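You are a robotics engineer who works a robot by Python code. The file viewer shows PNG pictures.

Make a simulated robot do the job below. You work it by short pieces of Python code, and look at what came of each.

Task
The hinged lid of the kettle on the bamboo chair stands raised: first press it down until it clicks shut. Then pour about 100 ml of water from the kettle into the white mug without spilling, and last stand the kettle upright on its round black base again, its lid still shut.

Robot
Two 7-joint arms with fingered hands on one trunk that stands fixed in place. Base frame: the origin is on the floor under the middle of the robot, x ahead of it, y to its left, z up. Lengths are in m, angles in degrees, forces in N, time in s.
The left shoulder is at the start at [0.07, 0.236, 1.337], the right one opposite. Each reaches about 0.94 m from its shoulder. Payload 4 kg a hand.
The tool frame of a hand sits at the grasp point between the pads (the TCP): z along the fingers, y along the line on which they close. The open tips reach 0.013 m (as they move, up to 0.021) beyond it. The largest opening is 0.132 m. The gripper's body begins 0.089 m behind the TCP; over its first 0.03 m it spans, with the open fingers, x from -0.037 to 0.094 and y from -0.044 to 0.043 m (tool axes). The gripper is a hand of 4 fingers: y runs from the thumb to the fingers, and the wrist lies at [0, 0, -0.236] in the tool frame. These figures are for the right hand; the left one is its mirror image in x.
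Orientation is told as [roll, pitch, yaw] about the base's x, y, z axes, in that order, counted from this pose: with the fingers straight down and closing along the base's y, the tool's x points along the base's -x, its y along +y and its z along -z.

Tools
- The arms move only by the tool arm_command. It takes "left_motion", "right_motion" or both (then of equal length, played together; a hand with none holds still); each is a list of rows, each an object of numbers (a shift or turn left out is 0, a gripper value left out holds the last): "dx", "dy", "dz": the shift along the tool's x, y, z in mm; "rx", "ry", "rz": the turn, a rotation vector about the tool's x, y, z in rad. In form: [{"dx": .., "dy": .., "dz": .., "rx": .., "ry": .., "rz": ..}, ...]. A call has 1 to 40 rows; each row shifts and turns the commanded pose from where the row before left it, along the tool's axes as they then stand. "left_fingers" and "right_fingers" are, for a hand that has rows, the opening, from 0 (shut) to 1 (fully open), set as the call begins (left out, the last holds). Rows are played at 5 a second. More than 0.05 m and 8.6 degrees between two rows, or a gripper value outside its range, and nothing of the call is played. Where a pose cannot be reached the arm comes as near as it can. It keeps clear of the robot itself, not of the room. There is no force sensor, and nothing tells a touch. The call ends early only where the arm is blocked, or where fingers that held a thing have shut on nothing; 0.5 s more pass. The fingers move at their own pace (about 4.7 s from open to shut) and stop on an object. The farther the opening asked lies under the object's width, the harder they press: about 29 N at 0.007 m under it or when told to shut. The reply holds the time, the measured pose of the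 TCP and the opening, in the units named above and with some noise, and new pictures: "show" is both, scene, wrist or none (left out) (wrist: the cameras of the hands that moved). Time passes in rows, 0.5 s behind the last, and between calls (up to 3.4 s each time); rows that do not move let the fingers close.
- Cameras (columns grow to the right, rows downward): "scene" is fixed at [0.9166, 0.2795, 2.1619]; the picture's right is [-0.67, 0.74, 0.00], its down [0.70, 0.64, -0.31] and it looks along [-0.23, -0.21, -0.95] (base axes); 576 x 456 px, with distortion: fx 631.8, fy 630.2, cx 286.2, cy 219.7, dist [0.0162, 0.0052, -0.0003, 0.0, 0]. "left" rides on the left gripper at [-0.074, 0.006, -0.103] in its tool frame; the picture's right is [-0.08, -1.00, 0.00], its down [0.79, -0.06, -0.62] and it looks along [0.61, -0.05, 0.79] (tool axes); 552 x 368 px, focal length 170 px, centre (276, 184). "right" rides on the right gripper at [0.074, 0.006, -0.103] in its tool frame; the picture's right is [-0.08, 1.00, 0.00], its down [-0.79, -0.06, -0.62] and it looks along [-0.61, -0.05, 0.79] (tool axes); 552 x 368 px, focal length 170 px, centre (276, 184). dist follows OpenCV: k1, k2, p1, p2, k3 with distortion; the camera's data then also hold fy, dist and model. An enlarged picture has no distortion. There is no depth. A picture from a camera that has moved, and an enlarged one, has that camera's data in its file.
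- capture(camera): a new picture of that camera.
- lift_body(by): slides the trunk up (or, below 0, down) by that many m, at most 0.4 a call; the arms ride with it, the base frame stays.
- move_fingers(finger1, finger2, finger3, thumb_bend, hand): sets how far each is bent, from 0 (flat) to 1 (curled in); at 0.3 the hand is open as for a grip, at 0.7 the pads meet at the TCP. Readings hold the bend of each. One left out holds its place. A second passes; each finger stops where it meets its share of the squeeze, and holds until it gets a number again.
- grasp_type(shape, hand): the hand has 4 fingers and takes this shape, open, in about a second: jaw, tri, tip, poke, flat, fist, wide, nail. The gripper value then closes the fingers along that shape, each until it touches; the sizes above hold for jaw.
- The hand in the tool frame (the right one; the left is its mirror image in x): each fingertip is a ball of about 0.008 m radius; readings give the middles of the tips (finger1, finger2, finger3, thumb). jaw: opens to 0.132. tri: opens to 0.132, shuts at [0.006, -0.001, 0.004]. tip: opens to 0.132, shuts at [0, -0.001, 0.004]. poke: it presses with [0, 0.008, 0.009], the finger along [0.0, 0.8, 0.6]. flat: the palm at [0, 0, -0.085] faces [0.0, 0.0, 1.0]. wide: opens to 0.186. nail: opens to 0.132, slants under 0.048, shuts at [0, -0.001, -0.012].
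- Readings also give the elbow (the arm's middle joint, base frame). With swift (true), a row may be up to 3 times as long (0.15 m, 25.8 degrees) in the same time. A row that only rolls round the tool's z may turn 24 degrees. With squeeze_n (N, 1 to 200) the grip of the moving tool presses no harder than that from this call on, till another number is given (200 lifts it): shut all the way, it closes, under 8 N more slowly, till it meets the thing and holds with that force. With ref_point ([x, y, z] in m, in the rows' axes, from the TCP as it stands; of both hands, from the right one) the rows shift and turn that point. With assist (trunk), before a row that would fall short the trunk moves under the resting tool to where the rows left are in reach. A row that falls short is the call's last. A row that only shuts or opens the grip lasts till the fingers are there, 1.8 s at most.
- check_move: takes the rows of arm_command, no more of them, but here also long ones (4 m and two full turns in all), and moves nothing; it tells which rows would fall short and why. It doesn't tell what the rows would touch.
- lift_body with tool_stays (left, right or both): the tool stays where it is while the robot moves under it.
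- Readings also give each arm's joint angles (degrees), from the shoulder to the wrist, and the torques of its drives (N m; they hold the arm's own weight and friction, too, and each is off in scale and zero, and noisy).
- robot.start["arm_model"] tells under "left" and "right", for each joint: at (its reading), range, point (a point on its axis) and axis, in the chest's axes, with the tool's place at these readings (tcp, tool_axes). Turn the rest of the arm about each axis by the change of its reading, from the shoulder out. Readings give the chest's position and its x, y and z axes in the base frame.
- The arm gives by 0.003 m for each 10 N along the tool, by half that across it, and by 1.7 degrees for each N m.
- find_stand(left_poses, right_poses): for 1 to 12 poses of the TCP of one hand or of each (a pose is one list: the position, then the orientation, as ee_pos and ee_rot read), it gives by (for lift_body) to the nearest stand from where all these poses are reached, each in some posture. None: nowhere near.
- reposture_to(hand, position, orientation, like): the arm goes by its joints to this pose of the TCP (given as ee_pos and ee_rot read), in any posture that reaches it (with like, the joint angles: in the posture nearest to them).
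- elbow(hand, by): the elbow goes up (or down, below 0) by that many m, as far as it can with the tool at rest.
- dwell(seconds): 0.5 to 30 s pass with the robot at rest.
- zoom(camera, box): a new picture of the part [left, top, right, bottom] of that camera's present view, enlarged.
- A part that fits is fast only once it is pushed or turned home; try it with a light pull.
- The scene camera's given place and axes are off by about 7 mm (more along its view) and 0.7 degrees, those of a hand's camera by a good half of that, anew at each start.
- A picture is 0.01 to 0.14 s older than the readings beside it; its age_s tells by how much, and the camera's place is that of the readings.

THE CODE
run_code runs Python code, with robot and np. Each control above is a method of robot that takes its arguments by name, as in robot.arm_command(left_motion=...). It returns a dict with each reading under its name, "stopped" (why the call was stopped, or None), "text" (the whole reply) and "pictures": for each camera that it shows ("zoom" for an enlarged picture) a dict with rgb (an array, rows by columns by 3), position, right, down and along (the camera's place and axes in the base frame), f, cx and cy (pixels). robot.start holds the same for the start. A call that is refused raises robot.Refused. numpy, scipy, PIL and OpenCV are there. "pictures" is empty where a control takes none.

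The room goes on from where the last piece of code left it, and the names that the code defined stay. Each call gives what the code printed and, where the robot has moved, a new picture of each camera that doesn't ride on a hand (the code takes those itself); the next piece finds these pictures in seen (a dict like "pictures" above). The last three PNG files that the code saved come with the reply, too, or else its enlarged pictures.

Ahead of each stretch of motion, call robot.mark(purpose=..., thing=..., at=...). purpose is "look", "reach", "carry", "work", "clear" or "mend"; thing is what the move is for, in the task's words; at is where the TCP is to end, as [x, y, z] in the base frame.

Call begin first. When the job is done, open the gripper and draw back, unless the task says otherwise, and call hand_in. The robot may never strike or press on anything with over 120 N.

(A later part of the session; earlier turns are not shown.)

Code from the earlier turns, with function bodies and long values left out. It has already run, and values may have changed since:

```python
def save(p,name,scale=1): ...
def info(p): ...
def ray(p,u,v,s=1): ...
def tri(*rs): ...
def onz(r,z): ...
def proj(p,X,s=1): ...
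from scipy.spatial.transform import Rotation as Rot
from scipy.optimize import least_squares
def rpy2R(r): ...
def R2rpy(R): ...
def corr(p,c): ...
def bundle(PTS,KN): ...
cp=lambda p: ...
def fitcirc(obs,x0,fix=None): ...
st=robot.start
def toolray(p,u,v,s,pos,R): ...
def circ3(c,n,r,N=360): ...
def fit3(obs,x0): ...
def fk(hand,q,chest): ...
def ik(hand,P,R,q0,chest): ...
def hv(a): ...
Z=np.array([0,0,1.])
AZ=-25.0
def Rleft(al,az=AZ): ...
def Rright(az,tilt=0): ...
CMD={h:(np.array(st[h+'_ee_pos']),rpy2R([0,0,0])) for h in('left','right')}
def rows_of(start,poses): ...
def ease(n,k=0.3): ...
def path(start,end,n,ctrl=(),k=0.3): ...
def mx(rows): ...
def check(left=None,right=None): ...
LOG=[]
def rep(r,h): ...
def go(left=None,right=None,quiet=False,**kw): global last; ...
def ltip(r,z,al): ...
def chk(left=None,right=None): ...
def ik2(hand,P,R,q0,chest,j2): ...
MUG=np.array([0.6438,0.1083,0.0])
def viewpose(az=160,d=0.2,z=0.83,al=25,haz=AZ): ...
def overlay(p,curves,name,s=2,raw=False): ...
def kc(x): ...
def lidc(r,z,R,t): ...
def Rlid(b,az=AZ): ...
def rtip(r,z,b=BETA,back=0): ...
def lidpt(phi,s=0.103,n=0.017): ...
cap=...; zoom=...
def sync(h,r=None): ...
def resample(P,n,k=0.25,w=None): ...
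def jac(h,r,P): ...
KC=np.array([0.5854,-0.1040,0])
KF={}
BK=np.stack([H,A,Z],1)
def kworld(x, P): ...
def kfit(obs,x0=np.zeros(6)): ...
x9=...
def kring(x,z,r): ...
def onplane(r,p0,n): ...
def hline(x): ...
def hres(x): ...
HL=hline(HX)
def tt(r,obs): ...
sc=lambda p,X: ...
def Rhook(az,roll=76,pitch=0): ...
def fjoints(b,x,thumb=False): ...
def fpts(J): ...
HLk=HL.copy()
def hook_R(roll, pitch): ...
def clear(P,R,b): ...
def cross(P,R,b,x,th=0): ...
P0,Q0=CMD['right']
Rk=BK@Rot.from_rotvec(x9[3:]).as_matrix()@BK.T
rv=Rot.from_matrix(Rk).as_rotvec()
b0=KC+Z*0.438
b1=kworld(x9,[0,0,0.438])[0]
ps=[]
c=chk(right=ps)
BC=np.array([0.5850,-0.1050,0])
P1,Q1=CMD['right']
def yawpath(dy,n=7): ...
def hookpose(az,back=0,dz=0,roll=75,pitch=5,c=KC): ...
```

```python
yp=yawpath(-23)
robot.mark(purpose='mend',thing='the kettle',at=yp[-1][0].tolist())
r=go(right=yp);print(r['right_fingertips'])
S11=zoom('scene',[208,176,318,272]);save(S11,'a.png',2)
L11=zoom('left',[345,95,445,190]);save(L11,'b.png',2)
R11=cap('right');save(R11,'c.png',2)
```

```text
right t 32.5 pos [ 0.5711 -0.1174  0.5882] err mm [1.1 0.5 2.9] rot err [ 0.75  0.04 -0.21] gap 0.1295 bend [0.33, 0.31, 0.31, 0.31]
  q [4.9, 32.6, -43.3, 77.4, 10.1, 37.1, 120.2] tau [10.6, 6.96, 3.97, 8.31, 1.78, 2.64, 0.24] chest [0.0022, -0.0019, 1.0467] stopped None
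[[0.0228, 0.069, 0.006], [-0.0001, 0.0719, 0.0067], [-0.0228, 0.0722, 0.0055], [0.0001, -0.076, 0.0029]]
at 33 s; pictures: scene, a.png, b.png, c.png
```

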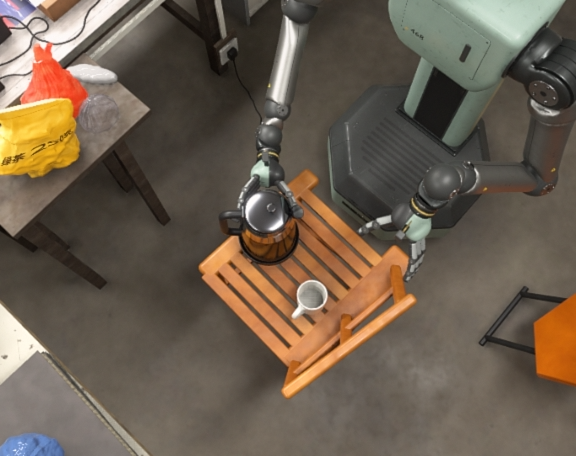

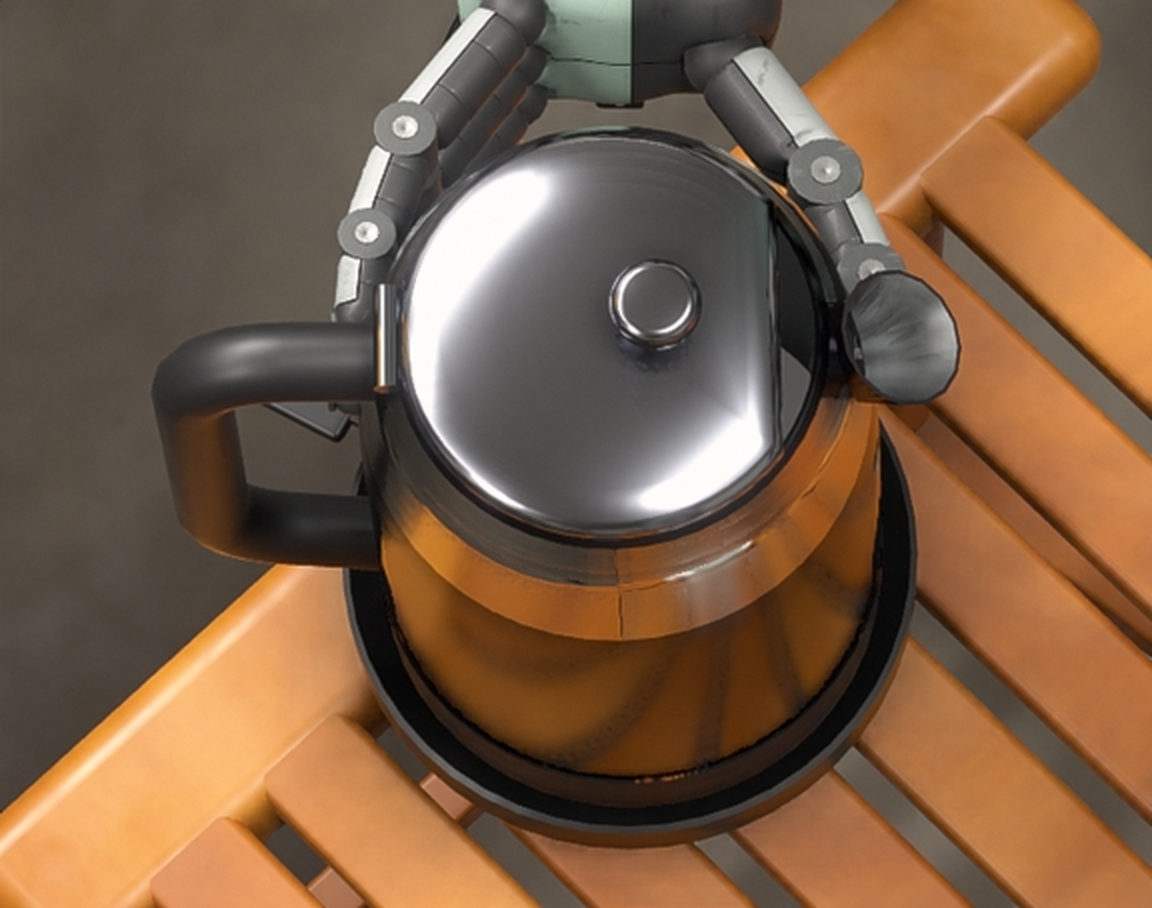

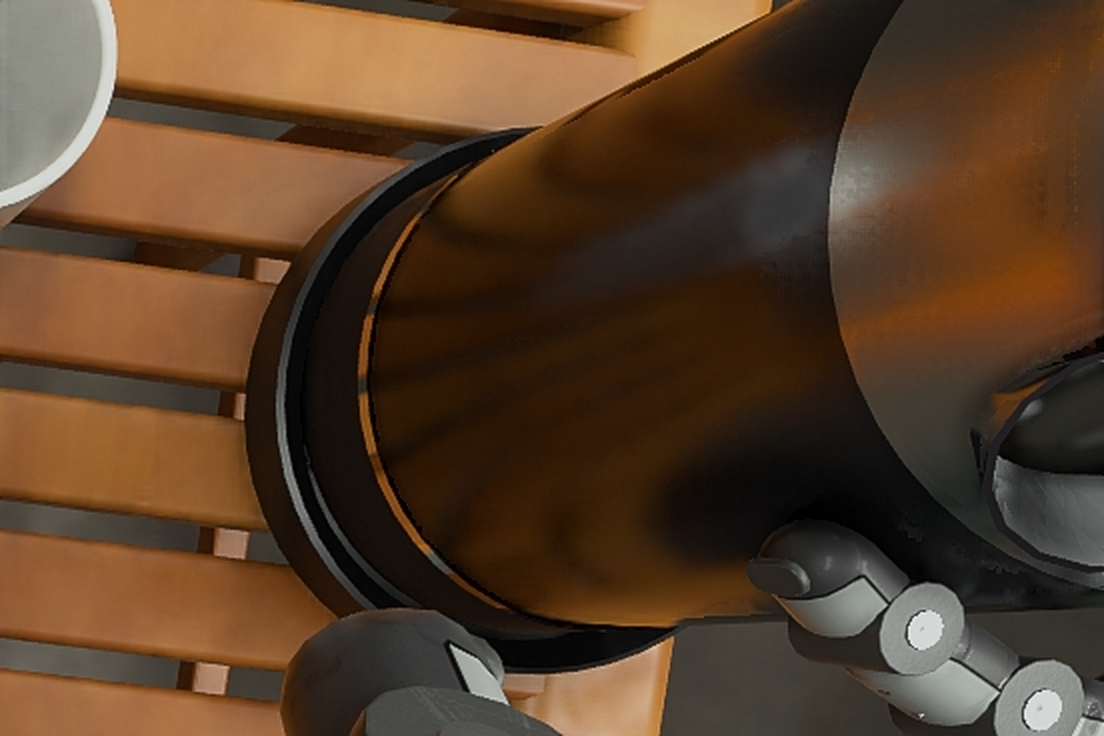

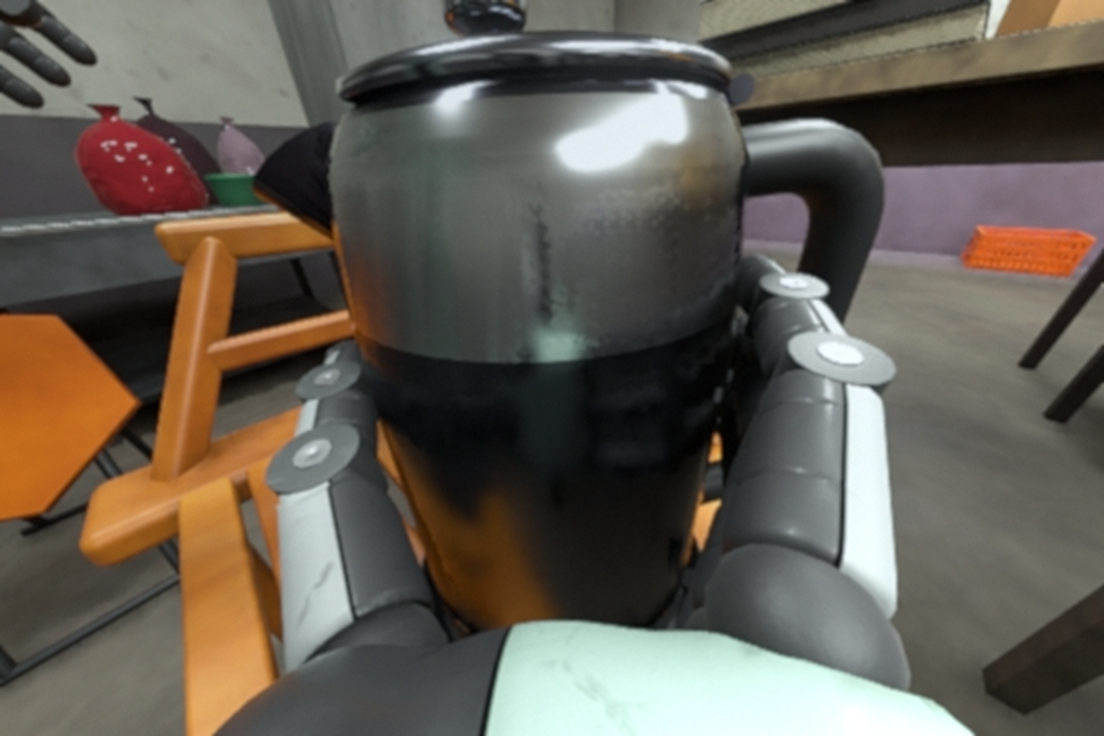

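```python
AZ2=-47.5;KC2=KC+hv(AZ2+90)*0.001
def toK(P,R,az=None,c=None):
    az=AZ2 if az is None else az;c=KC2 if c is None else c
    B=np.stack([hv(az),hv(az+90),Z],1);return B.T@(P-c),B.T@R
def swclear(P,R,b):
    X=np.vstack([fpts(fjoints(b[i],x,th)) for i,(x,th) in enumerate(((0.023,0),(0,0),(-0.023,0),(0,1)))])@R.T+P
    d=X-KF['sw'];return (np.hypot(np.maximum(np.hypot(d[:,0],d[:,1])-0.02,0),d[:,2]).min()-0.009)*1000
pre=hookpose(AZ2,back=0.092,dz=0.008,c=KC2)
s0=CMD['right'];A2=hv(AZ2+90);H2=hv(AZ2)
n=16;S=ease(n,0.3);rv=Rot.from_matrix(s0[1].T@pre[1]).as_rotvec()
p2=[]
for (P,_),s_ in zip(path(s0,pre,n,ctrl=[s0[0]-A2*0.11,pre[0]-A2*0.06-H2*0.03]),S):
    u=np.clip((s_-0.06)/0.94,0,1);p2.append((P,s0[1]@Rot.from_rotvec(rv*u).as_matrix()))
bb=[0.21]*4
for P,R in p2:print(toK(P,R)[0],clear(*toK(P,R),bb).round(0),round(swclear(*toK(P,R),bb)))
c=chk(right=p2);print(c,mx(rows_of(CMD['right'],p2)))
ok=min(clear(*toK(P,R),bb).min() for P,R in p2)>1
if 'short' not in c and ok:
    robot.mark(purpose='mend',thing='the kettle',at=pre[0].tolist())
    r=go(right=[CMD['right']],right_fingers=0.82);print(r['right_fingertips'])
    if r['right_finger_gap']>0.145:
        r=go(right=p2)
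        r=robot.move_fingers(finger1=0.54,finger2=0.0,finger3=0.54,thumb_bend=0.52,hand='right');last=r;LOG.append(r);rep(r,'right');print(r['right_fingertips'])
    S12=zoom('scene',[185,160,315,275]);save(S12,'a.png',2)
    R12=cap('right');save(R12,'b.png',2)
```

```text
[-0.0001 -0.026   0.5853] [ 26.  10.  24.   9.  23.   8. 133.   7.] 92
[ 0.0005 -0.0375  0.5852] [ 34.  15.  32.  14.  30.  13. 135.  10.] 93
[ 0.0025 -0.0532  0.5851] [ 46.  26.  44.  23.  43.  20. 136.  16.] 90
[ 0.0069 -0.0695  0.5849] [ 58.  40.  57.  35.  57.  31. 135.  22.] 83
[ 0.0137 -0.0832  0.5845] [ 70.  54.  69.  48.  69.  41. 132.  26.] 75
[ 0.0223 -0.093   0.5841] [ 78.  66.  77.  58.  78.  50. 126.  27.] 68
[ 0.0322 -0.099   0.5836] [ 83.  76.  82.  66.  83.  57. 118.  28.] 62
[ 0.043  -0.1015  0.583 ] [ 86.  83.  85.  73.  85.  62. 109.  26.] 57
[ 0.0545 -0.1007  0.5825] [86. 89. 84. 76. 84. 64. 97. 23.] 52
[ 0.0661 -0.097   0.582 ] [84. 92. 81. 78. 81. 64. 84. 20.] 46
[ 0.0775 -0.0905  0.5816] [79. 93. 76. 78. 75. 63. 70. 18.] 40
[ 0.0883 -0.0817  0.5812] [72. 92. 68. 75. 67. 59. 57. 18.] 34
[ 0.0973 -0.0716  0.581 ] [65. 90. 59. 71. 58. 54. 47. 21.] 30
[ 0.1038 -0.0624  0.5809] [57. 87. 51. 67. 50. 48. 37. 25.] 28
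[ 0.1075 -0.056   0.5808] [52. 84. 45. 64. 44. 45. 30. 28.] 28
[ 0.1087 -0.0536  0.5808] [50. 83. 43. 63. 42. 43. 28. 30.] 28
every row is in reach (np.float64(16.854131520213386), np.float64(6.564798242772344))
right t 34.7 pos [ 0.5694 -0.1181  0.5842] err mm [-0.6 -0.2 -1.1] rot err [-0.06 -0.12  0.02] gap 0.1542 bend [0.21, 0.21, 0.21, 0.12]
  q [4.4, 32.2, -43.0, 77.4, 10.5, 36.9, 120.3] tau [9.28, 7.25, 3.41, 6.18, 1.1, 1.44, 0.02] chest [0.0017, -0.0019, 1.0466] stopped None
[[0.0232, 0.0834, -0.0012], [-0.0003, 0.0847, -0.0013], [-0.0231, 0.0845, -0.0014], [0.0007, -0.0857, -0.0029]]
right t 38.2 pos [ 0.6197 -0.2204  0.5802] err mm [-0.3 -0.7 -0.6] rot err [-0.01 -0.06  0.04] gap 0.1543 bend [0.21, 0.21, 0.21, 0.12]
  q [5.1, 24.5, -1.9, 70.2, -44.9, 22.7, 172.3] tau [11.2, 11.87, 2.99, 6.89, 0.32, 1.47, 0.09] chest [0.0019, -0.0021, 1.0464] stopped None
right t 39.5 pos [ 0.6197 -0.22    0.5803] err mm [-0.3 -0.3 -0.5] rot err [-0.03  0.04 -0.05] gap 0.0959 bend [0.49, 0.0, 0.5, 0.32]
  q [5.0, 24.5, -2.0, 70.3, -44.7, 22.7, 172.3] tau [11.07, 11.16, 3.2, 7.34, 0.16, 1.62, -0.02] chest [0.0019, -0.0021, 1.0465] stopped None
[[0.0227, 0.041, 0.0082], [0.0002, 0.1038, -0.013], [-0.0232, 0.0394, 0.0088], [-0.0005, -0.0671, 0.0061]]
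at 39 s; pictures: scene, a.png, b.png
```

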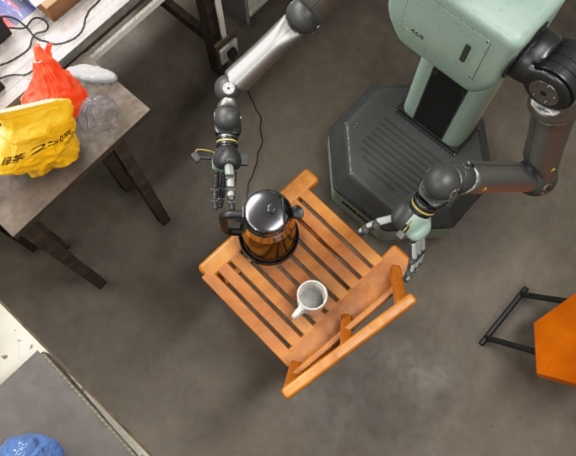

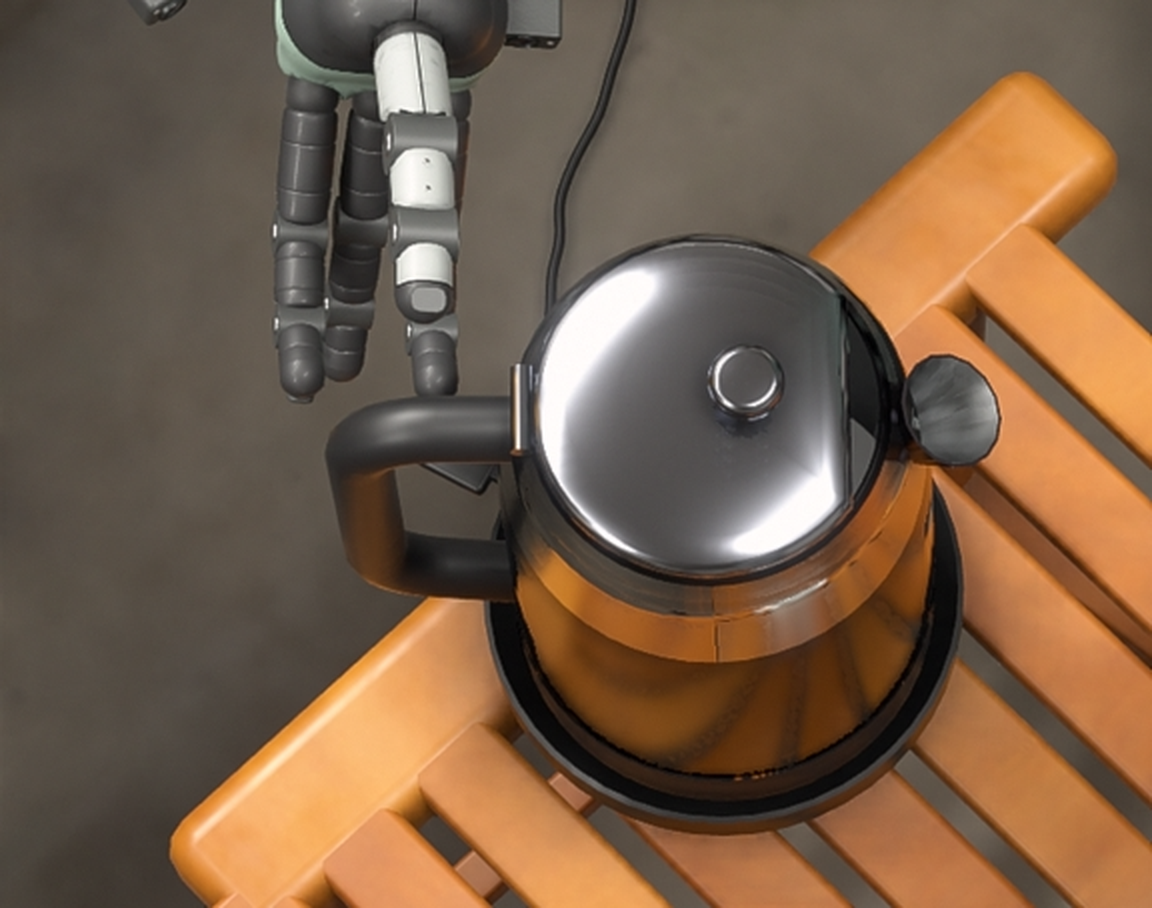

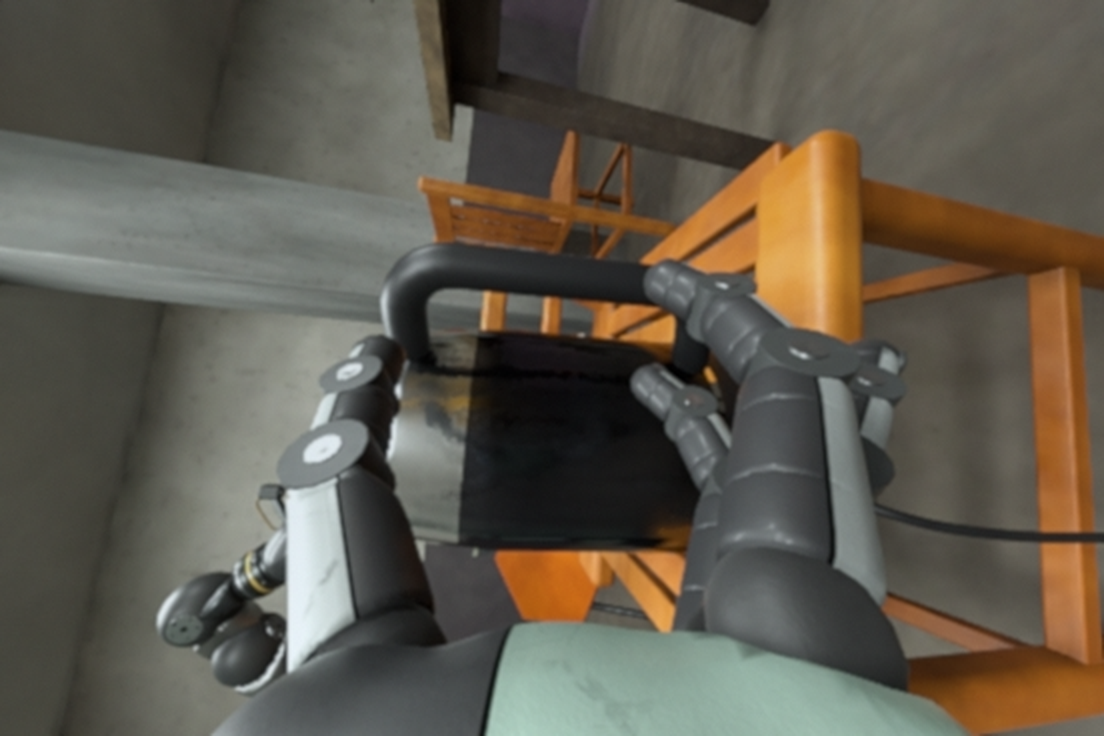

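```python
r=robot.capture(camera='right');print({k:v for k,v in r.items() if k!='pictures'})
R13=r['pictures']['right'];R13['cam']='r';save(R13,'b.png',2)
R13a=zoom('right',[150,90,400,260]);save(R13a,'c.png',2)
S13=zoom('scene',[200,160,310,260]);save(S13,'a.png',2)
```

```text
{'stopped': None, 'text': 'taken', 'taken': ''}
at 39 s; pictures: b.png, c.png, a.png
```

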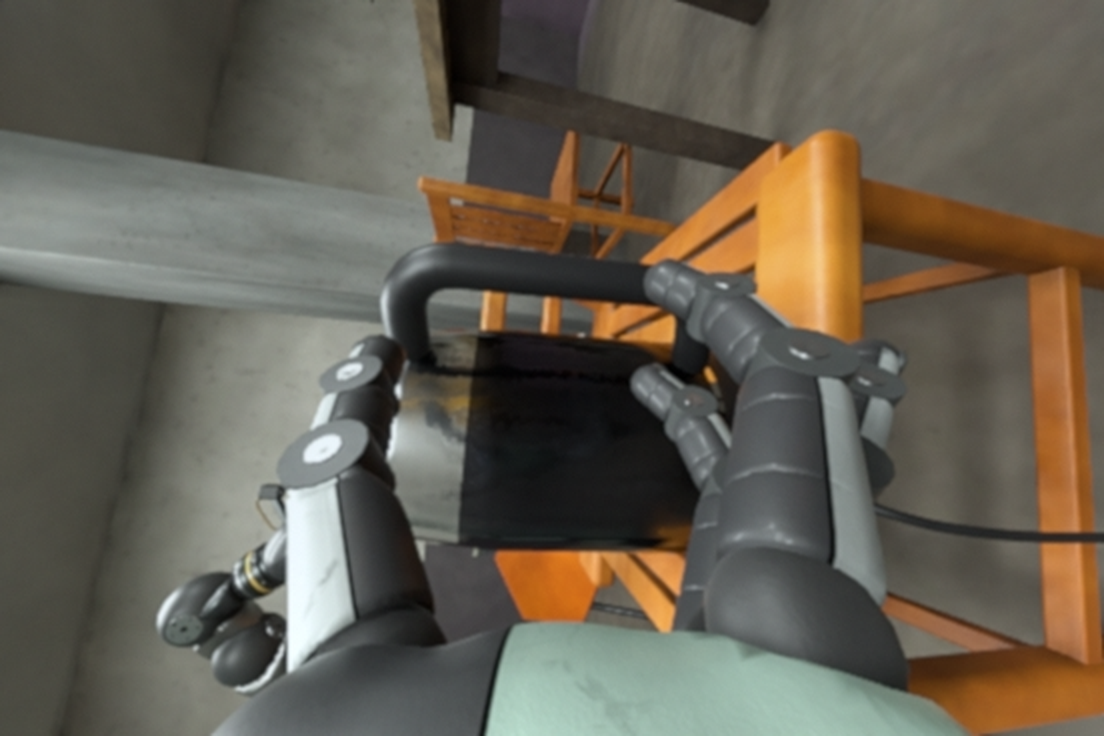

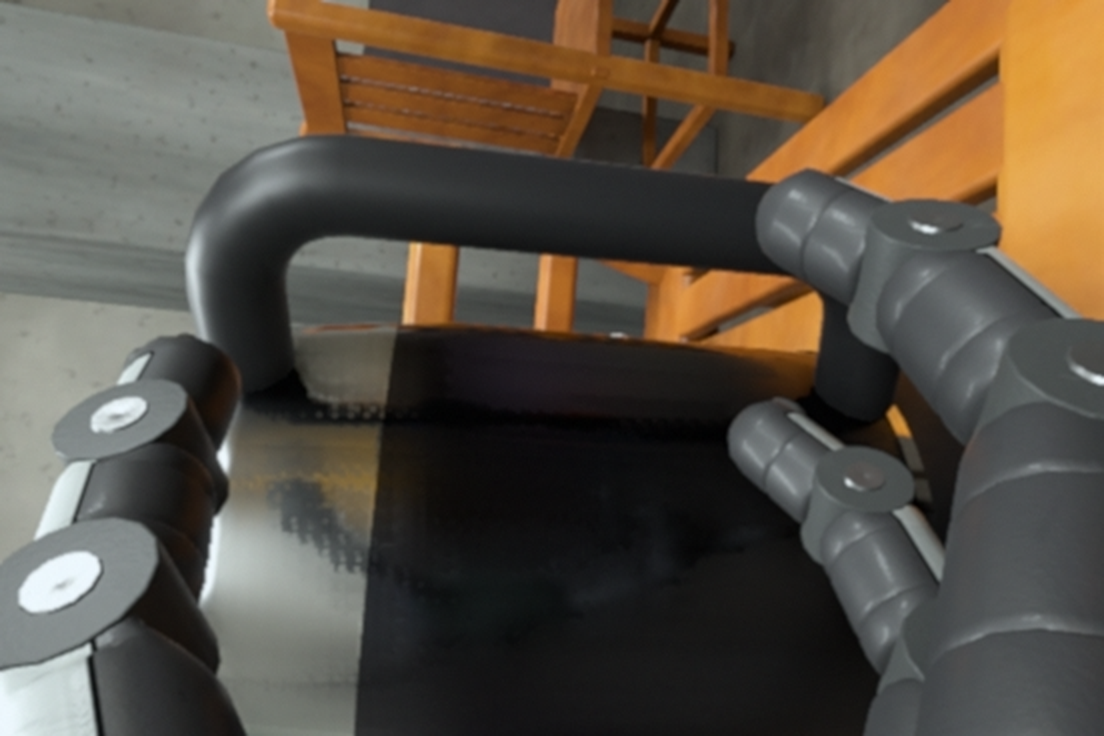

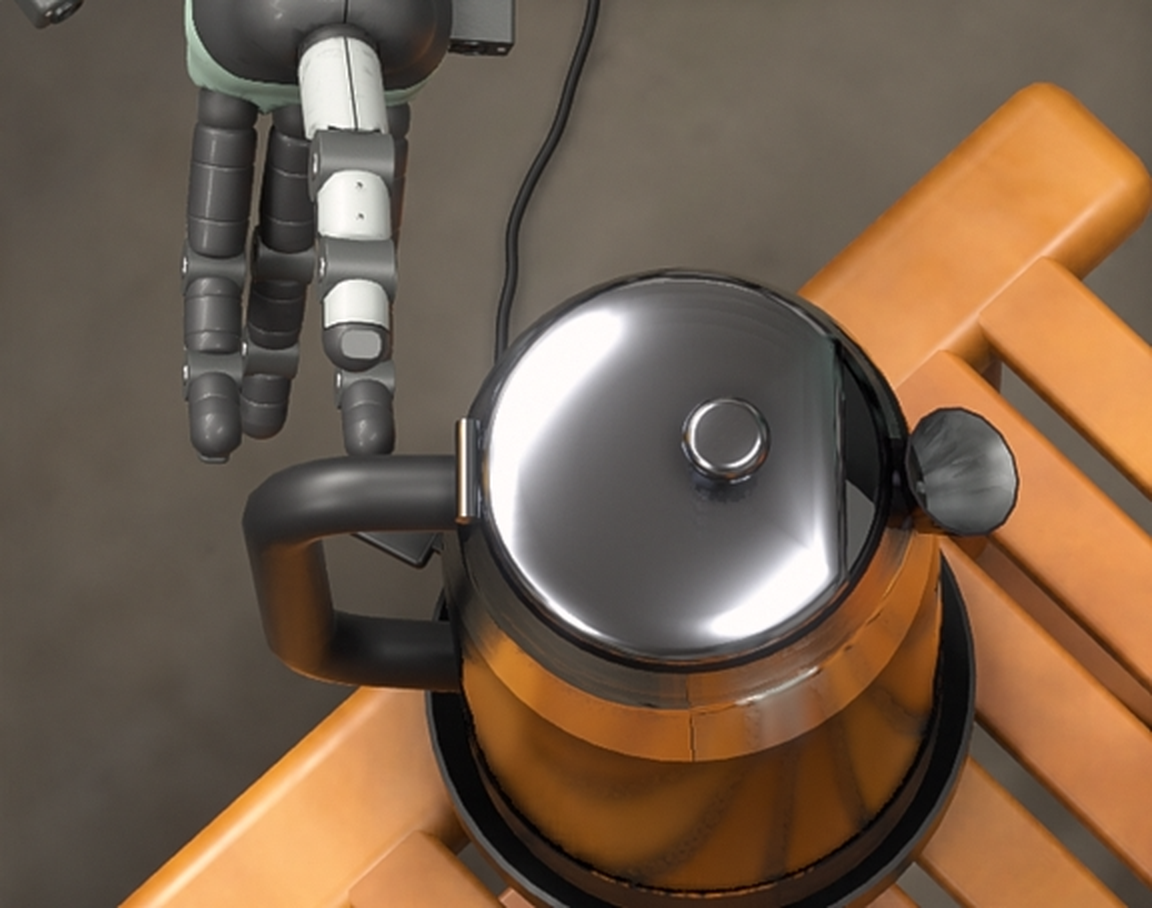

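```python
robot.mark(purpose='reach',thing='the kettle',at=hookpose(AZ2,c=KC2)[0].tolist())
r=robot.move_fingers(finger1=0.54,finger2=0.0,finger3=0.54,thumb_bend=0.52,hand='right');last=r;LOG.append(r);rep(r,'right');print(r['right_fingertips'])
SIL2=[(R13a,[(200,320),(188,265),(205,200),(250,155),(310,136),(400,142),(550,157),(650,170),(760,183),(292,320),(287,275),(300,248),(330,236),(450,245),(600,259),(760,274),(812,285),(822,310),(815,360),(893,385)]),
(S13,[(450,456),(320,457),(275,475),(245,510),(250,570),(265,640),(300,672),(350,685),(450,691),(440,529),(350,531),(322,550),(330,600),(350,614),(440,621)])]
def hworld(v): return np.array([v[0],v[1],v[2]])+HLk@np.stack([hv(v[3]),hv(v[3]+90),Z],1).T
RS2=[ray(cp(p),u,v,2) for p,pts in SIL2 for u,v in pts]
def res(v):
    L=hworld(v);return np.r_[[(np.linalg.norm(np.cross(L-o,d),axis=1).min()-0.0105)*1000 for o,d in RS2],(v[3]+47.8)/0.3]
s=least_squares(res,[KC2[0],KC2[1],0,AZ2],x_scale=[1e-3,1e-3,1e-3,1]);hv_=s.x;print(hv_,KC2,s.fun.round(1))
PR=np.array(last['right_ee_pos']);RR=rpy2R(last['right_ee_rot'])
def handpts(r):
    PR=np.array(r['right_ee_pos']);RR=rpy2R(r['right_ee_rot']);b=r['right_bend']
    return np.vstack([fpts(fjoints(b[i],x,th)) for i,(x,th) in enumerate(((0.023,0),(0,0),(-0.023,0),(0,1)))])@RR.T+PR,np.array(r['right_fingertips'])@RR.T+PR
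R14a=zoom('right',[150,90,400,260]);S14=zoom('scene',[200,160,310,260])
overlay(R14a,[hworld(hv_),*handpts(last)],'a.png');overlay(S14,[hworld(hv_),*handpts(last)],'b.png')
```

```text
right t 40.8 pos [ 0.6197 -0.2201  0.5804] err mm [-0.3 -0.4 -0.4] rot err [-0.03  0.04 -0.05] gap 0.0628 bend [0.54, 0.0, 0.54, 0.45]
  q [5.0, 24.5, -2.0, 70.3, -44.7, 22.7, 172.3] tau [11.05, 10.83, 2.84, 6.93, 0.17, 1.46, 0.08] chest [0.0019, -0.0021, 1.0465] stopped None
[[0.0233, 0.0338, 0.0051], [0.0002, 0.1038, -0.013], [-0.0223, 0.0353, 0.0051], [0.0004, -0.0394, 0.0043]]
[  0.5881  -0.1016  -0.0021 -47.7346] [ 0.5861 -0.1033  0.    ] [-0.6  0.6  0.6  0.8  0.6 -0.4 -0.1 -0.5 -0.7 -0.2 -0.7 -0.8 -0.7  0.1
  0.3  0.5  0.1 -0.7 -0.8  1.  -0.1  0.1 -1.  -0.3  0.2  0.2  0.4  0.6
 -0.2 -0.4  0.4  0.2  0.3 -0.2  0.3  0.2]
at 41 s; pictures: scene, a.png, b.png
```

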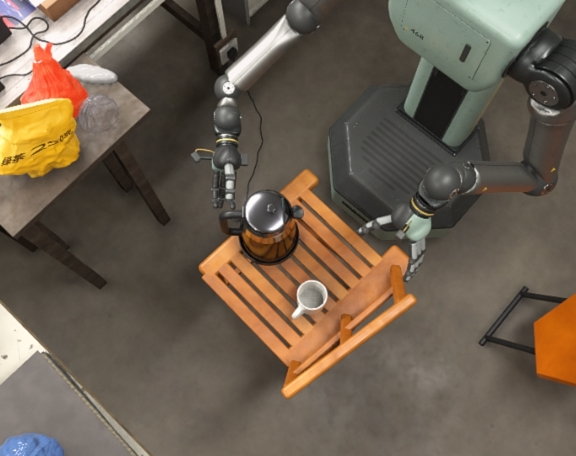

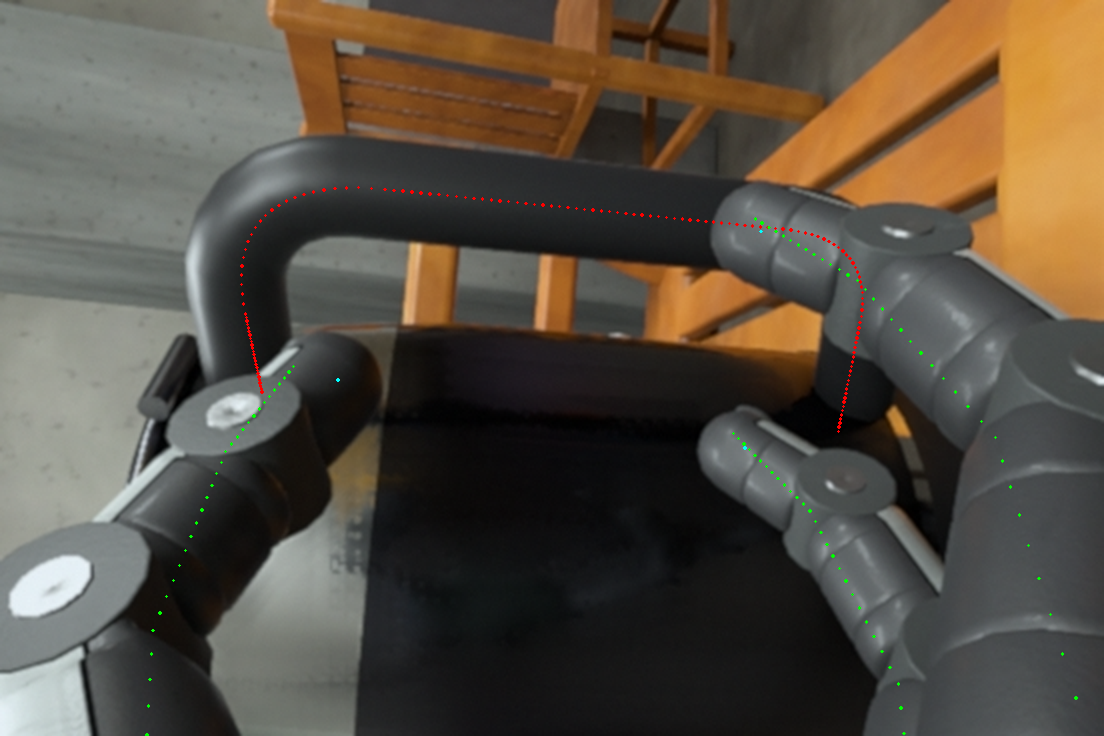

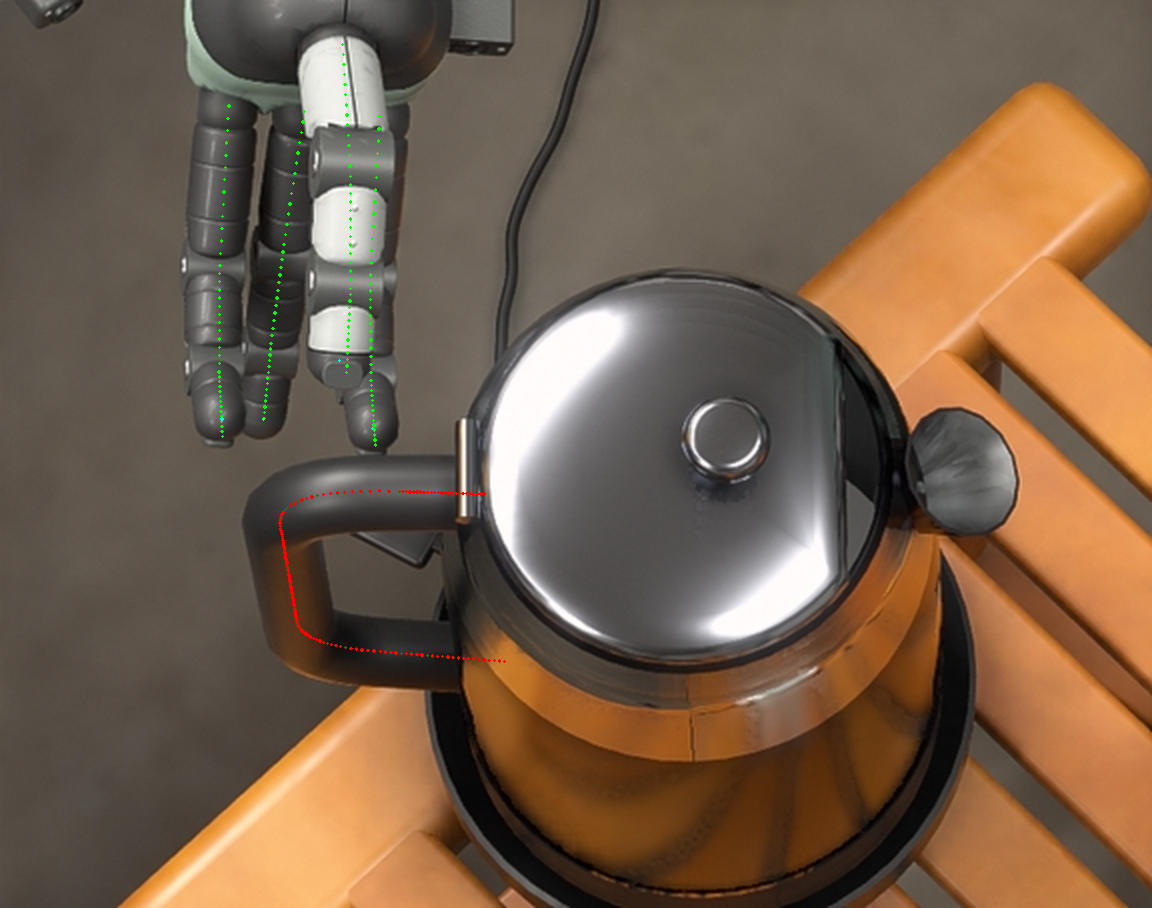

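```python
AZ2=float(hv_[3]);KC2=np.array(hv_[:3])-hv(AZ2)*0.0007;A2=hv(AZ2+90);H2=hv(AZ2)
sync('right')
bi=[0.54,0,0.54,0.51]
HK=hookpose(AZ2,c=KC2,dz=0.0005);HK=(HK[0]-H2*0.0003,HK[1])
p3=path(CMD['right'],HK,11,ctrl=[HK[0]-HK[1][:,2]*0.065+H2*0.003-Z*0.004,HK[0]-HK[1][:,2]*0.03+H2*0.0005-Z*0.002],k=0.35)
for P,R in p3:print(toK(P,R)[0],clear(*toK(P,R),bi).round(1),round(swclear(*toK(P,R),bi)))
for bt in (0.4,0.36,0.33):print(bt,clear(*toK(*HK),[0.54,0,0.54,bt]).round(1))
c=chk(right=p3);print(c)
if 'short' not in c and min(clear(*toK(P,R),bi).min() for P,R in p3)>1.5:
    robot.mark(purpose='reach',thing='the kettle',at=HK[0].tolist())
    r=go(right=p3);print(r['right_fingertips'])
    R15=cap('right');save(R15,'a.png',2)
    S15=zoom('scene',[200,170,310,270]);save(S15,'b.png',2)
```

```text
[ 0.1097 -0.0541  0.5814] [32.3 68.5 62.8 75.1 33.2 27.4 23.1 29. ] 29
[ 0.11   -0.0478  0.5785] [26.8 66.9 57.9 72.3 27.5 25.  17.2 26.6] 25
[ 0.1102 -0.0382  0.5749] [18.8 64.7 50.6 68.3 19.3 21.8  8.7 23.8] 21
[ 0.1102 -0.0268  0.5716] [10.5 62.7 42.4 64.1 10.9 18.8  0.1 21.7] 19
[ 0.11   -0.0152  0.5692] [ 4.5 61.4 34.8 60.3  5.  16.9 -4.3 20.4] 20
[ 0.1097 -0.0034  0.5676] [ 3.3 60.9 28.3 57.4  3.6 16.2 -3.3 19.1] 22
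[0.1093 0.0083 0.5665] [ 3.9 61.4 23.  55.2  2.9 16.8 -2.1 18. ] 25
[0.1089 0.0198 0.5658] [ 4.3 62.1 17.5 53.3  2.4 17.5 -1.5 17.6] 29
[0.1086 0.0294 0.5655] [ 4.2 62.3 11.6 50.9  2.5 17.5 -1.2 17.2] 33
[0.1084 0.0358 0.5653] [ 4.2 62.3  7.5 49.2  2.4 17.5 -1.  17.1] 36
[0.1084 0.038  0.5653] [ 4.2 62.3  6.1 48.5  2.4 17.5 -0.9 17.1] 38
0.4 [ 4.2 62.3  6.1 48.5  2.4 17.5  0.  16.4]
0.36 [ 4.2 62.3  6.1 48.5  2.4 17.5 -0.  16.2]
0.33 [ 4.2 62.3  6.1 48.5  2.4 17.5 -0.5 15.9]
every row is in reach
at 41 s; pictures: scene
```

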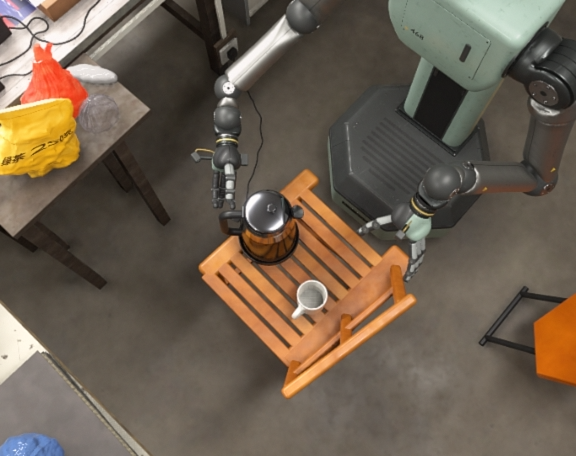

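```python
FK_=np.array([0,0.045,-0.035])
def about(pose,R2,loc): return (pose[0]+pose[1]@loc-R2@loc,R2)
HI=about((HK[0]-H2*0.0007-Z*0.0005,HK[1]),Rhook(AZ2,72,5),FK_)
p3=[]
for (P,_),s_ in zip(path(CMD['right'],HI,11,ctrl=[HI[0]-HI[1][:,2]*0.065+H2*0.000-Z*0.004,HI[0]-HI[1][:,2]*0.03+H2*0.0008-Z*0.002],k=0.35),ease(11,0.35)):
    p3.append((P,Rhook(AZ2,75-3*min(1,s_/0.3),5)))
for P,R in p3:print(toK(P,R)[0],clear(*toK(P,R),bi).round(1),round(swclear(*toK(P,R),bi)))
for bt in (0.4,0.36,0.33):print(bt,clear(*toK(*HI),[0.54,0,0.54,bt]).round(1))
c=chk(right=p3);print(c)
if 'short' not in c and min(clear(*toK(P,R),bi).min() for P,R in p3)>1.5:
    robot.mark(purpose='reach',thing='the kettle',at=HI[0].tolist())
    r=go(right=p3);print(r['right_fingertips'])
    R15=cap('right');save(R15,'a.png',2)
    S15=zoom('scene',[200,170,310,270]);save(S15,'b.png',2)
```

```text
[ 0.1093 -0.0541  0.5813] [32.3 68.3 62.9 75.1 33.2 27.2 23.2 28.5] 29
[ 0.1085 -0.0478  0.5782] [26.4 66.  57.9 72.5 27.9 24.3 18.1 24.6] 25
[ 0.1077 -0.0383  0.5743] [17.9 63.2 50.7 69.1 20.  20.6 10.9 20.1] 22
[ 0.1069 -0.0269  0.5708] [ 9.  60.9 42.8 65.8 11.9 17.6  4.4 16.5] 21
[ 0.1064 -0.0152  0.5683] [ 2.4 59.2 35.2 61.8  6.5 15.3  1.2 14.7] 21
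[ 0.1061 -0.0035  0.5665] [ 1.3 58.8 28.9 58.9  5.  14.7  2.4 13.2] 23
[0.1059 0.0083 0.5653] [ 2.3 59.5 23.6 56.8  3.8 15.5  3.7 12.3] 26
[0.1058 0.0197 0.5647] [ 3.1 60.6 18.4 54.3  2.7 16.7  4.  12. ] 30
[0.1056 0.0294 0.5643] [ 3.2 61.2 12.3 51.4  2.5 17.1  4.2 11.8] 34
[0.1055 0.0357 0.5642] [ 3.2 61.2  8.2 49.1  2.4 17.1  4.4 11.6] 37
[0.1054 0.0379 0.5641] [ 3.2 61.2  6.8 48.3  2.4 17.1  4.5 11.5] 38
0.4 [ 3.2 61.2  6.8 48.3  2.4 17.1  6.  10.3]
0.36 [ 3.2 61.2  6.8 48.3  2.4 17.1  5.4  9.9]
0.33 [ 3.2 61.2  6.8 48.3  2.4 17.1  3.3  9.6]
every row is in reach
at 41 s; pictures: scene
```

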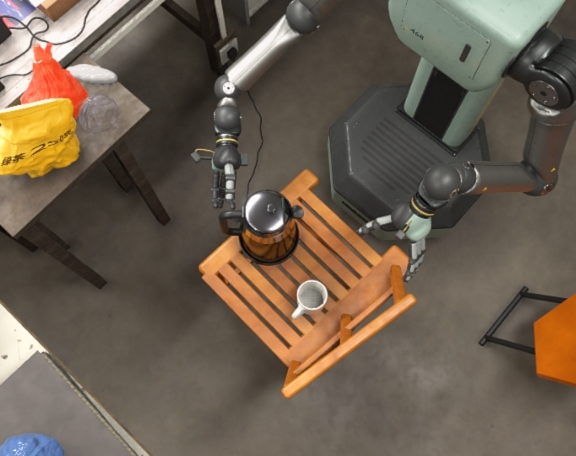

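```python
HI=about((HK[0]-H2*0.001-Z*0.0005,HK[1]),Rhook(AZ2,72,5),FK_)
p3=[]
for (P,_),s_ in zip(path(CMD['right'],HI,11,ctrl=[HI[0]-HI[1][:,2]*0.065-H2*0.0005-Z*0.004,HI[0]-HI[1][:,2]*0.03+H2*0.0008-Z*0.002],k=0.35),ease(11,0.35)):
    p3.append((P,Rhook(AZ2,np.interp(s_,[0,0.33,0.55,1],[75,70,70,72]),5)))
for P,R in p3:print(toK(P,R)[0],clear(*toK(P,R),bi).round(1),round(swclear(*toK(P,R),bi)))
c=chk(right=p3);print(c)
if 'short' not in c and min(clear(*toK(P,R),bi).min() for P,R in p3)>1.5:
    robot.mark(purpose='reach',thing='the kettle',at=HI[0].tolist())
    r=go(right=p3);print(r['right_fingertips'])
    R15=cap('right');save(R15,'a.png',2)
    S15=zoom('scene',[200,170,310,270]);save(S15,'b.png',2)
```

```text
[ 0.1092 -0.0541  0.5813] [32.3 68.3 62.9 75.3 33.2 27.2 23.3 28.3] 29
[ 0.1084 -0.0478  0.5782] [26.4 66.  58.  73.1 27.8 24.4 18.3 24.1] 26
[ 0.1073 -0.0383  0.5743] [17.9 63.3 51.  70.4 19.8 21.  11.6 19.1] 24
[ 0.1065 -0.0269  0.5708] [ 9.3 61.2 43.5 68.3 11.3 18.4  5.8 14.9] 24
[ 0.106  -0.0152  0.5683] [ 2.9 59.7 36.1 64.7  5.7 16.3  3.  12.9] 24
[ 0.1057 -0.0035  0.5665] [ 1.8 59.2 29.8 61.8  4.1 15.6  4.2 11.3] 26
[0.1055 0.0083 0.5653] [ 2.7 59.7 24.3 58.7  3.  16.1  5.2 10.8] 27
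[0.1054 0.0197 0.5647] [ 3.3 60.7 18.7 55.   2.2 17.   5.1 11. ] 31
[0.1053 0.0294 0.5643] [ 3.2 61.1 12.3 51.5  2.4 17.1  4.9 11.1] 34
[0.1052 0.0357 0.5642] [ 3.  61.   8.1 48.9  2.5 16.9  4.8 11.2] 37
[0.1051 0.0379 0.5641] [ 2.9 60.9  6.6 48.   2.6 16.8  4.8 11.2] 38
every row is in reach
right t 43.5 pos [ 0.6854 -0.1512  0.5627] err mm [-1.   2.2  0.7] rot err [-0.25 -0.34  0.4 ] gap 0.0615 bend [0.54, 0.0, 0.52, 0.52]
  q [18.8, 13.7, -1.0, 51.4, -48.9, 17.6, 156.9] tau [14.44, 7.9, 1.5, 5.87, 1.38, 0.28, -0.21] chest [0.0026, 0.0008, 1.0466] stopped None
[[0.0233, 0.0338, 0.0051], [0.0002, 0.1038, -0.013], [-0.023, 0.0377, 0.0047], [0.0003, -0.0386, 0.0042]]
at 43 s; pictures: scene, a.png, b.png
```

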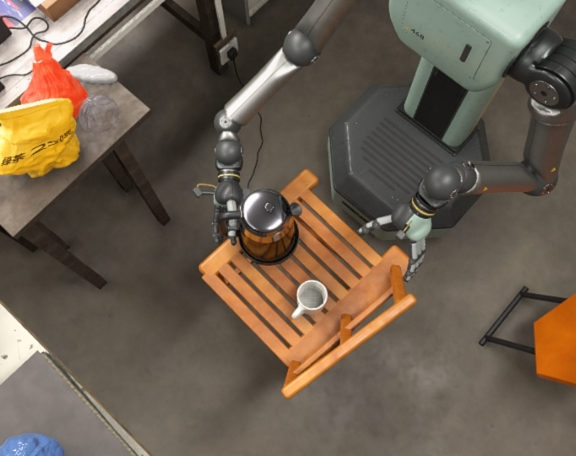

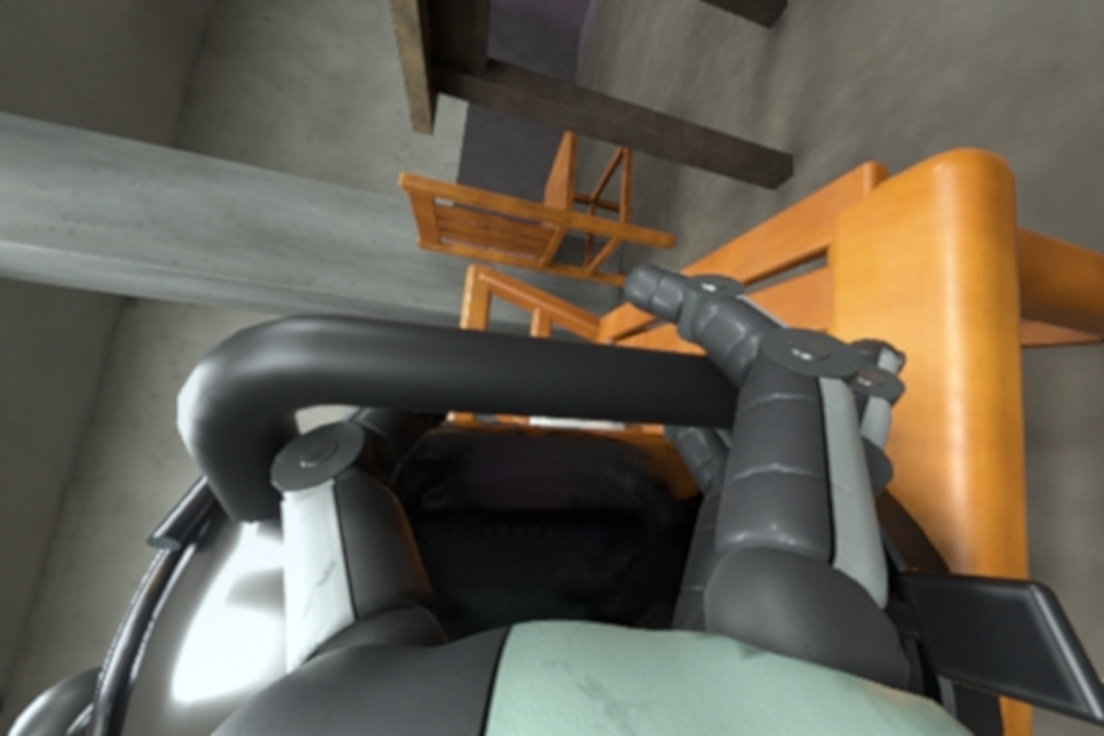

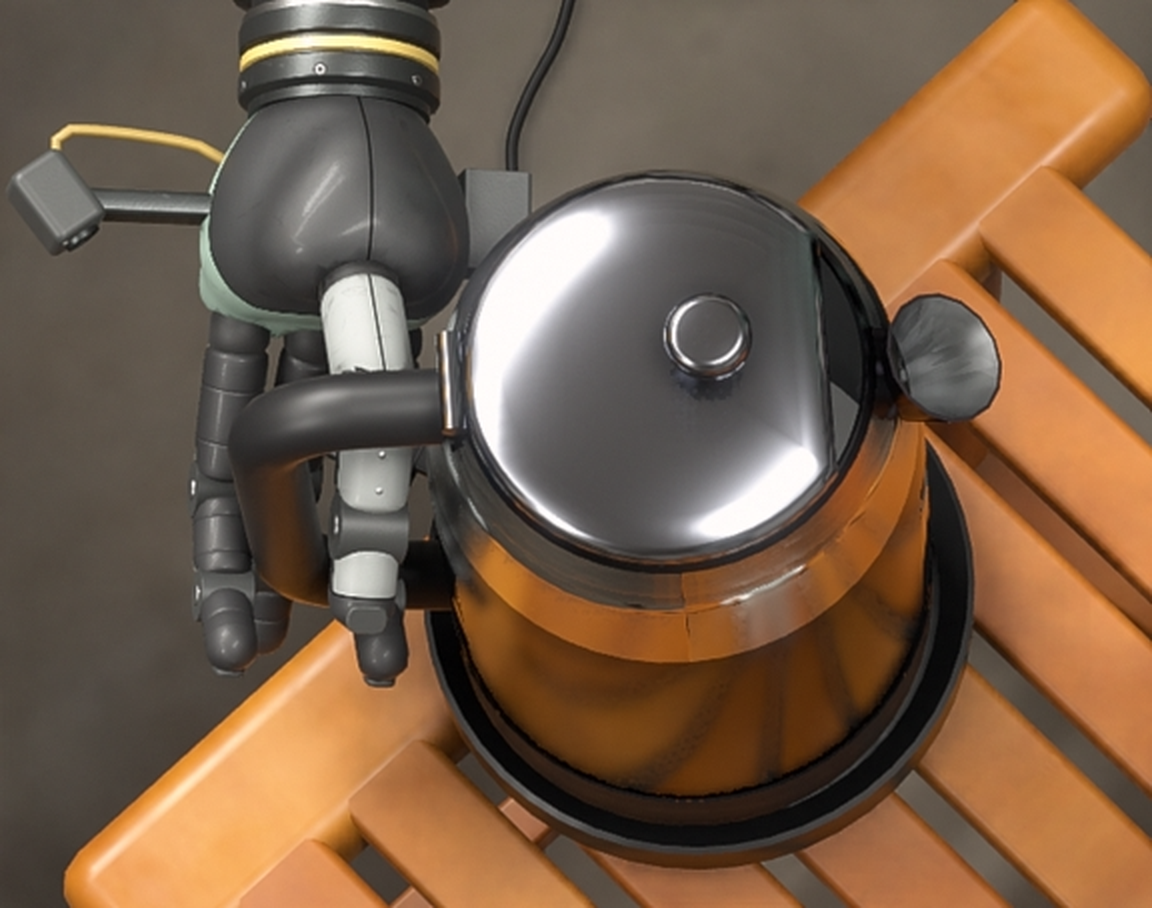

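```python
def gcols(r):
    q=np.array(r['right_joint angles']);ch=np.array(r['chest position'])
    def U(q):
        p,R,pts=fk('right',q,ch);return np.array([pts[3][2],pts[4][2],pts[5][2],R[2,2],R[2,0]])
    return np.array([(U(q+np.eye(7)[i]*0.1)-U(q))/np.radians(0.1) for i in range(7)])
for i,r in enumerate(LOG):print(i,r['time'],r['right_joint torques'])
free=[st]+[r for r in LOG if r['time'] in (4.9,9.9,14.8,19.5,23.9,34.7,38.2,39.5,40.8)]
M=np.vstack([np.hstack([gcols(r),np.eye(7)]) for r in free]);y=np.concatenate([r['right_joint torques'] for r in free])
W=np.tile(1/np.array([1.2,1.2,0.6,0.8,0.2,0.15,0.08]),len(free))
GP=np.linalg.lstsq(M*W[:,None],y*W,rcond=None)[0];print(GP,(M@GP-y).reshape(-1,7).std(0))
def ext(r): return np.array(r['right_joint torques'])-np.hstack([gcols(r),np.eye(7)])@GP
def force(r,P):
    w=W[:7];J=jac('right',r,P);F=np.linalg.lstsq(J[:,:3]*w[:,None],ext(r)*w,rcond=None)[0];return F,ext(r)-J[:,:3]@F
B2=np.stack([H2,A2,Z],1)
for nm,pk in (('low',[0.11,0,0.515]),('top',[0.1,0,0.62]),('block',[0.05,-0.05,0.56])):
    F,rs=force(last,KC2+B2@pk);print(nm,B2.T@F,rs.round(2))
R15a=zoom('right',[300,110,500,300]);save(R15a,'a.png',2)
S15a=zoom('scene',[205,175,275,245]);save(S15a,'b.png',2)
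L15=zoom('left',[345,40,552,230]);save(L15,'c.png',2)
```

```text
0 4.9 [16.12, 7.53, 6.28, 4.57, 1.06, 0.61, 0.04]
1 9.9 [13.62, 4.01, 4.37, 5.95, 0.94, 0.85, 0.07]
2 11.0 [11.62, 6.96, 3.46, 2.83, 0.58, -0.32, 0.17]
3 12.1 [8.58, 11.45, 2.44, -1.49, -0.15, -2.4, 0.66]
4 14.8 [12.99, 13.07, 5.4, 3.49, 0.8, 1.15, 0.01]
5 19.5 [12.42, 15.15, 7.16, 3.68, 1.5, 0.8, -0.02]
6 23.9 [13.98, 9.24, 4.23, 4.32, 0.9, 1.47, 0.01]
7 27.0 [14.38, 8.47, 4.35, 5.15, 1.33, 0.74, 0.0]
8 29.1 [21.22, 8.9, 8.98, 7.97, 3.38, 4.99, -0.04]
9 30.9 [18.21, 6.92, 6.08, 6.9, 2.5, 2.91, -0.12]
10 32.5 [10.6, 6.96, 3.97, 8.31, 1.78, 2.64, 0.24]
11 34.7 [9.28, 7.25, 3.41, 6.18, 1.1, 1.44, 0.02]
12 38.2 [11.2, 11.87, 2.99, 6.89, 0.32, 1.47, 0.09]
13 39.5 [11.07, 11.16, 3.2, 7.34, 0.16, 1.62, -0.02]
14 40.8 [11.05, 10.83, 2.84, 6.93, 0.17, 1.46, 0.08]
15 43.5 [14.44, 7.9, 1.5, 5.87, 1.38, 0.28, -0.21]
[35.4306 10.0848 11.8099  1.4886 -0.0089  0.0304  2.6075 -1.1492  0.3793
 -0.048   0.0928  0.0355] [0.3422 1.3023 0.3868 0.4567 0.0738 0.0784 0.0418]
low [ 5.5047  4.7074 -8.3248] [ 0.37  0.28  0.04  0.89 -0.05 -0.09 -0.02]
top [ 4.0193  3.8759 -6.1584] [ 0.48  0.77  0.28  0.73  0.48 -0.03 -0.44]
block [ 4.8623  3.5478 -7.8222] [ 0.41  0.1   0.03  0.59  0.08 -0.33  0.21]
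at 43 s; pictures: a.png, b.png, c.png
```

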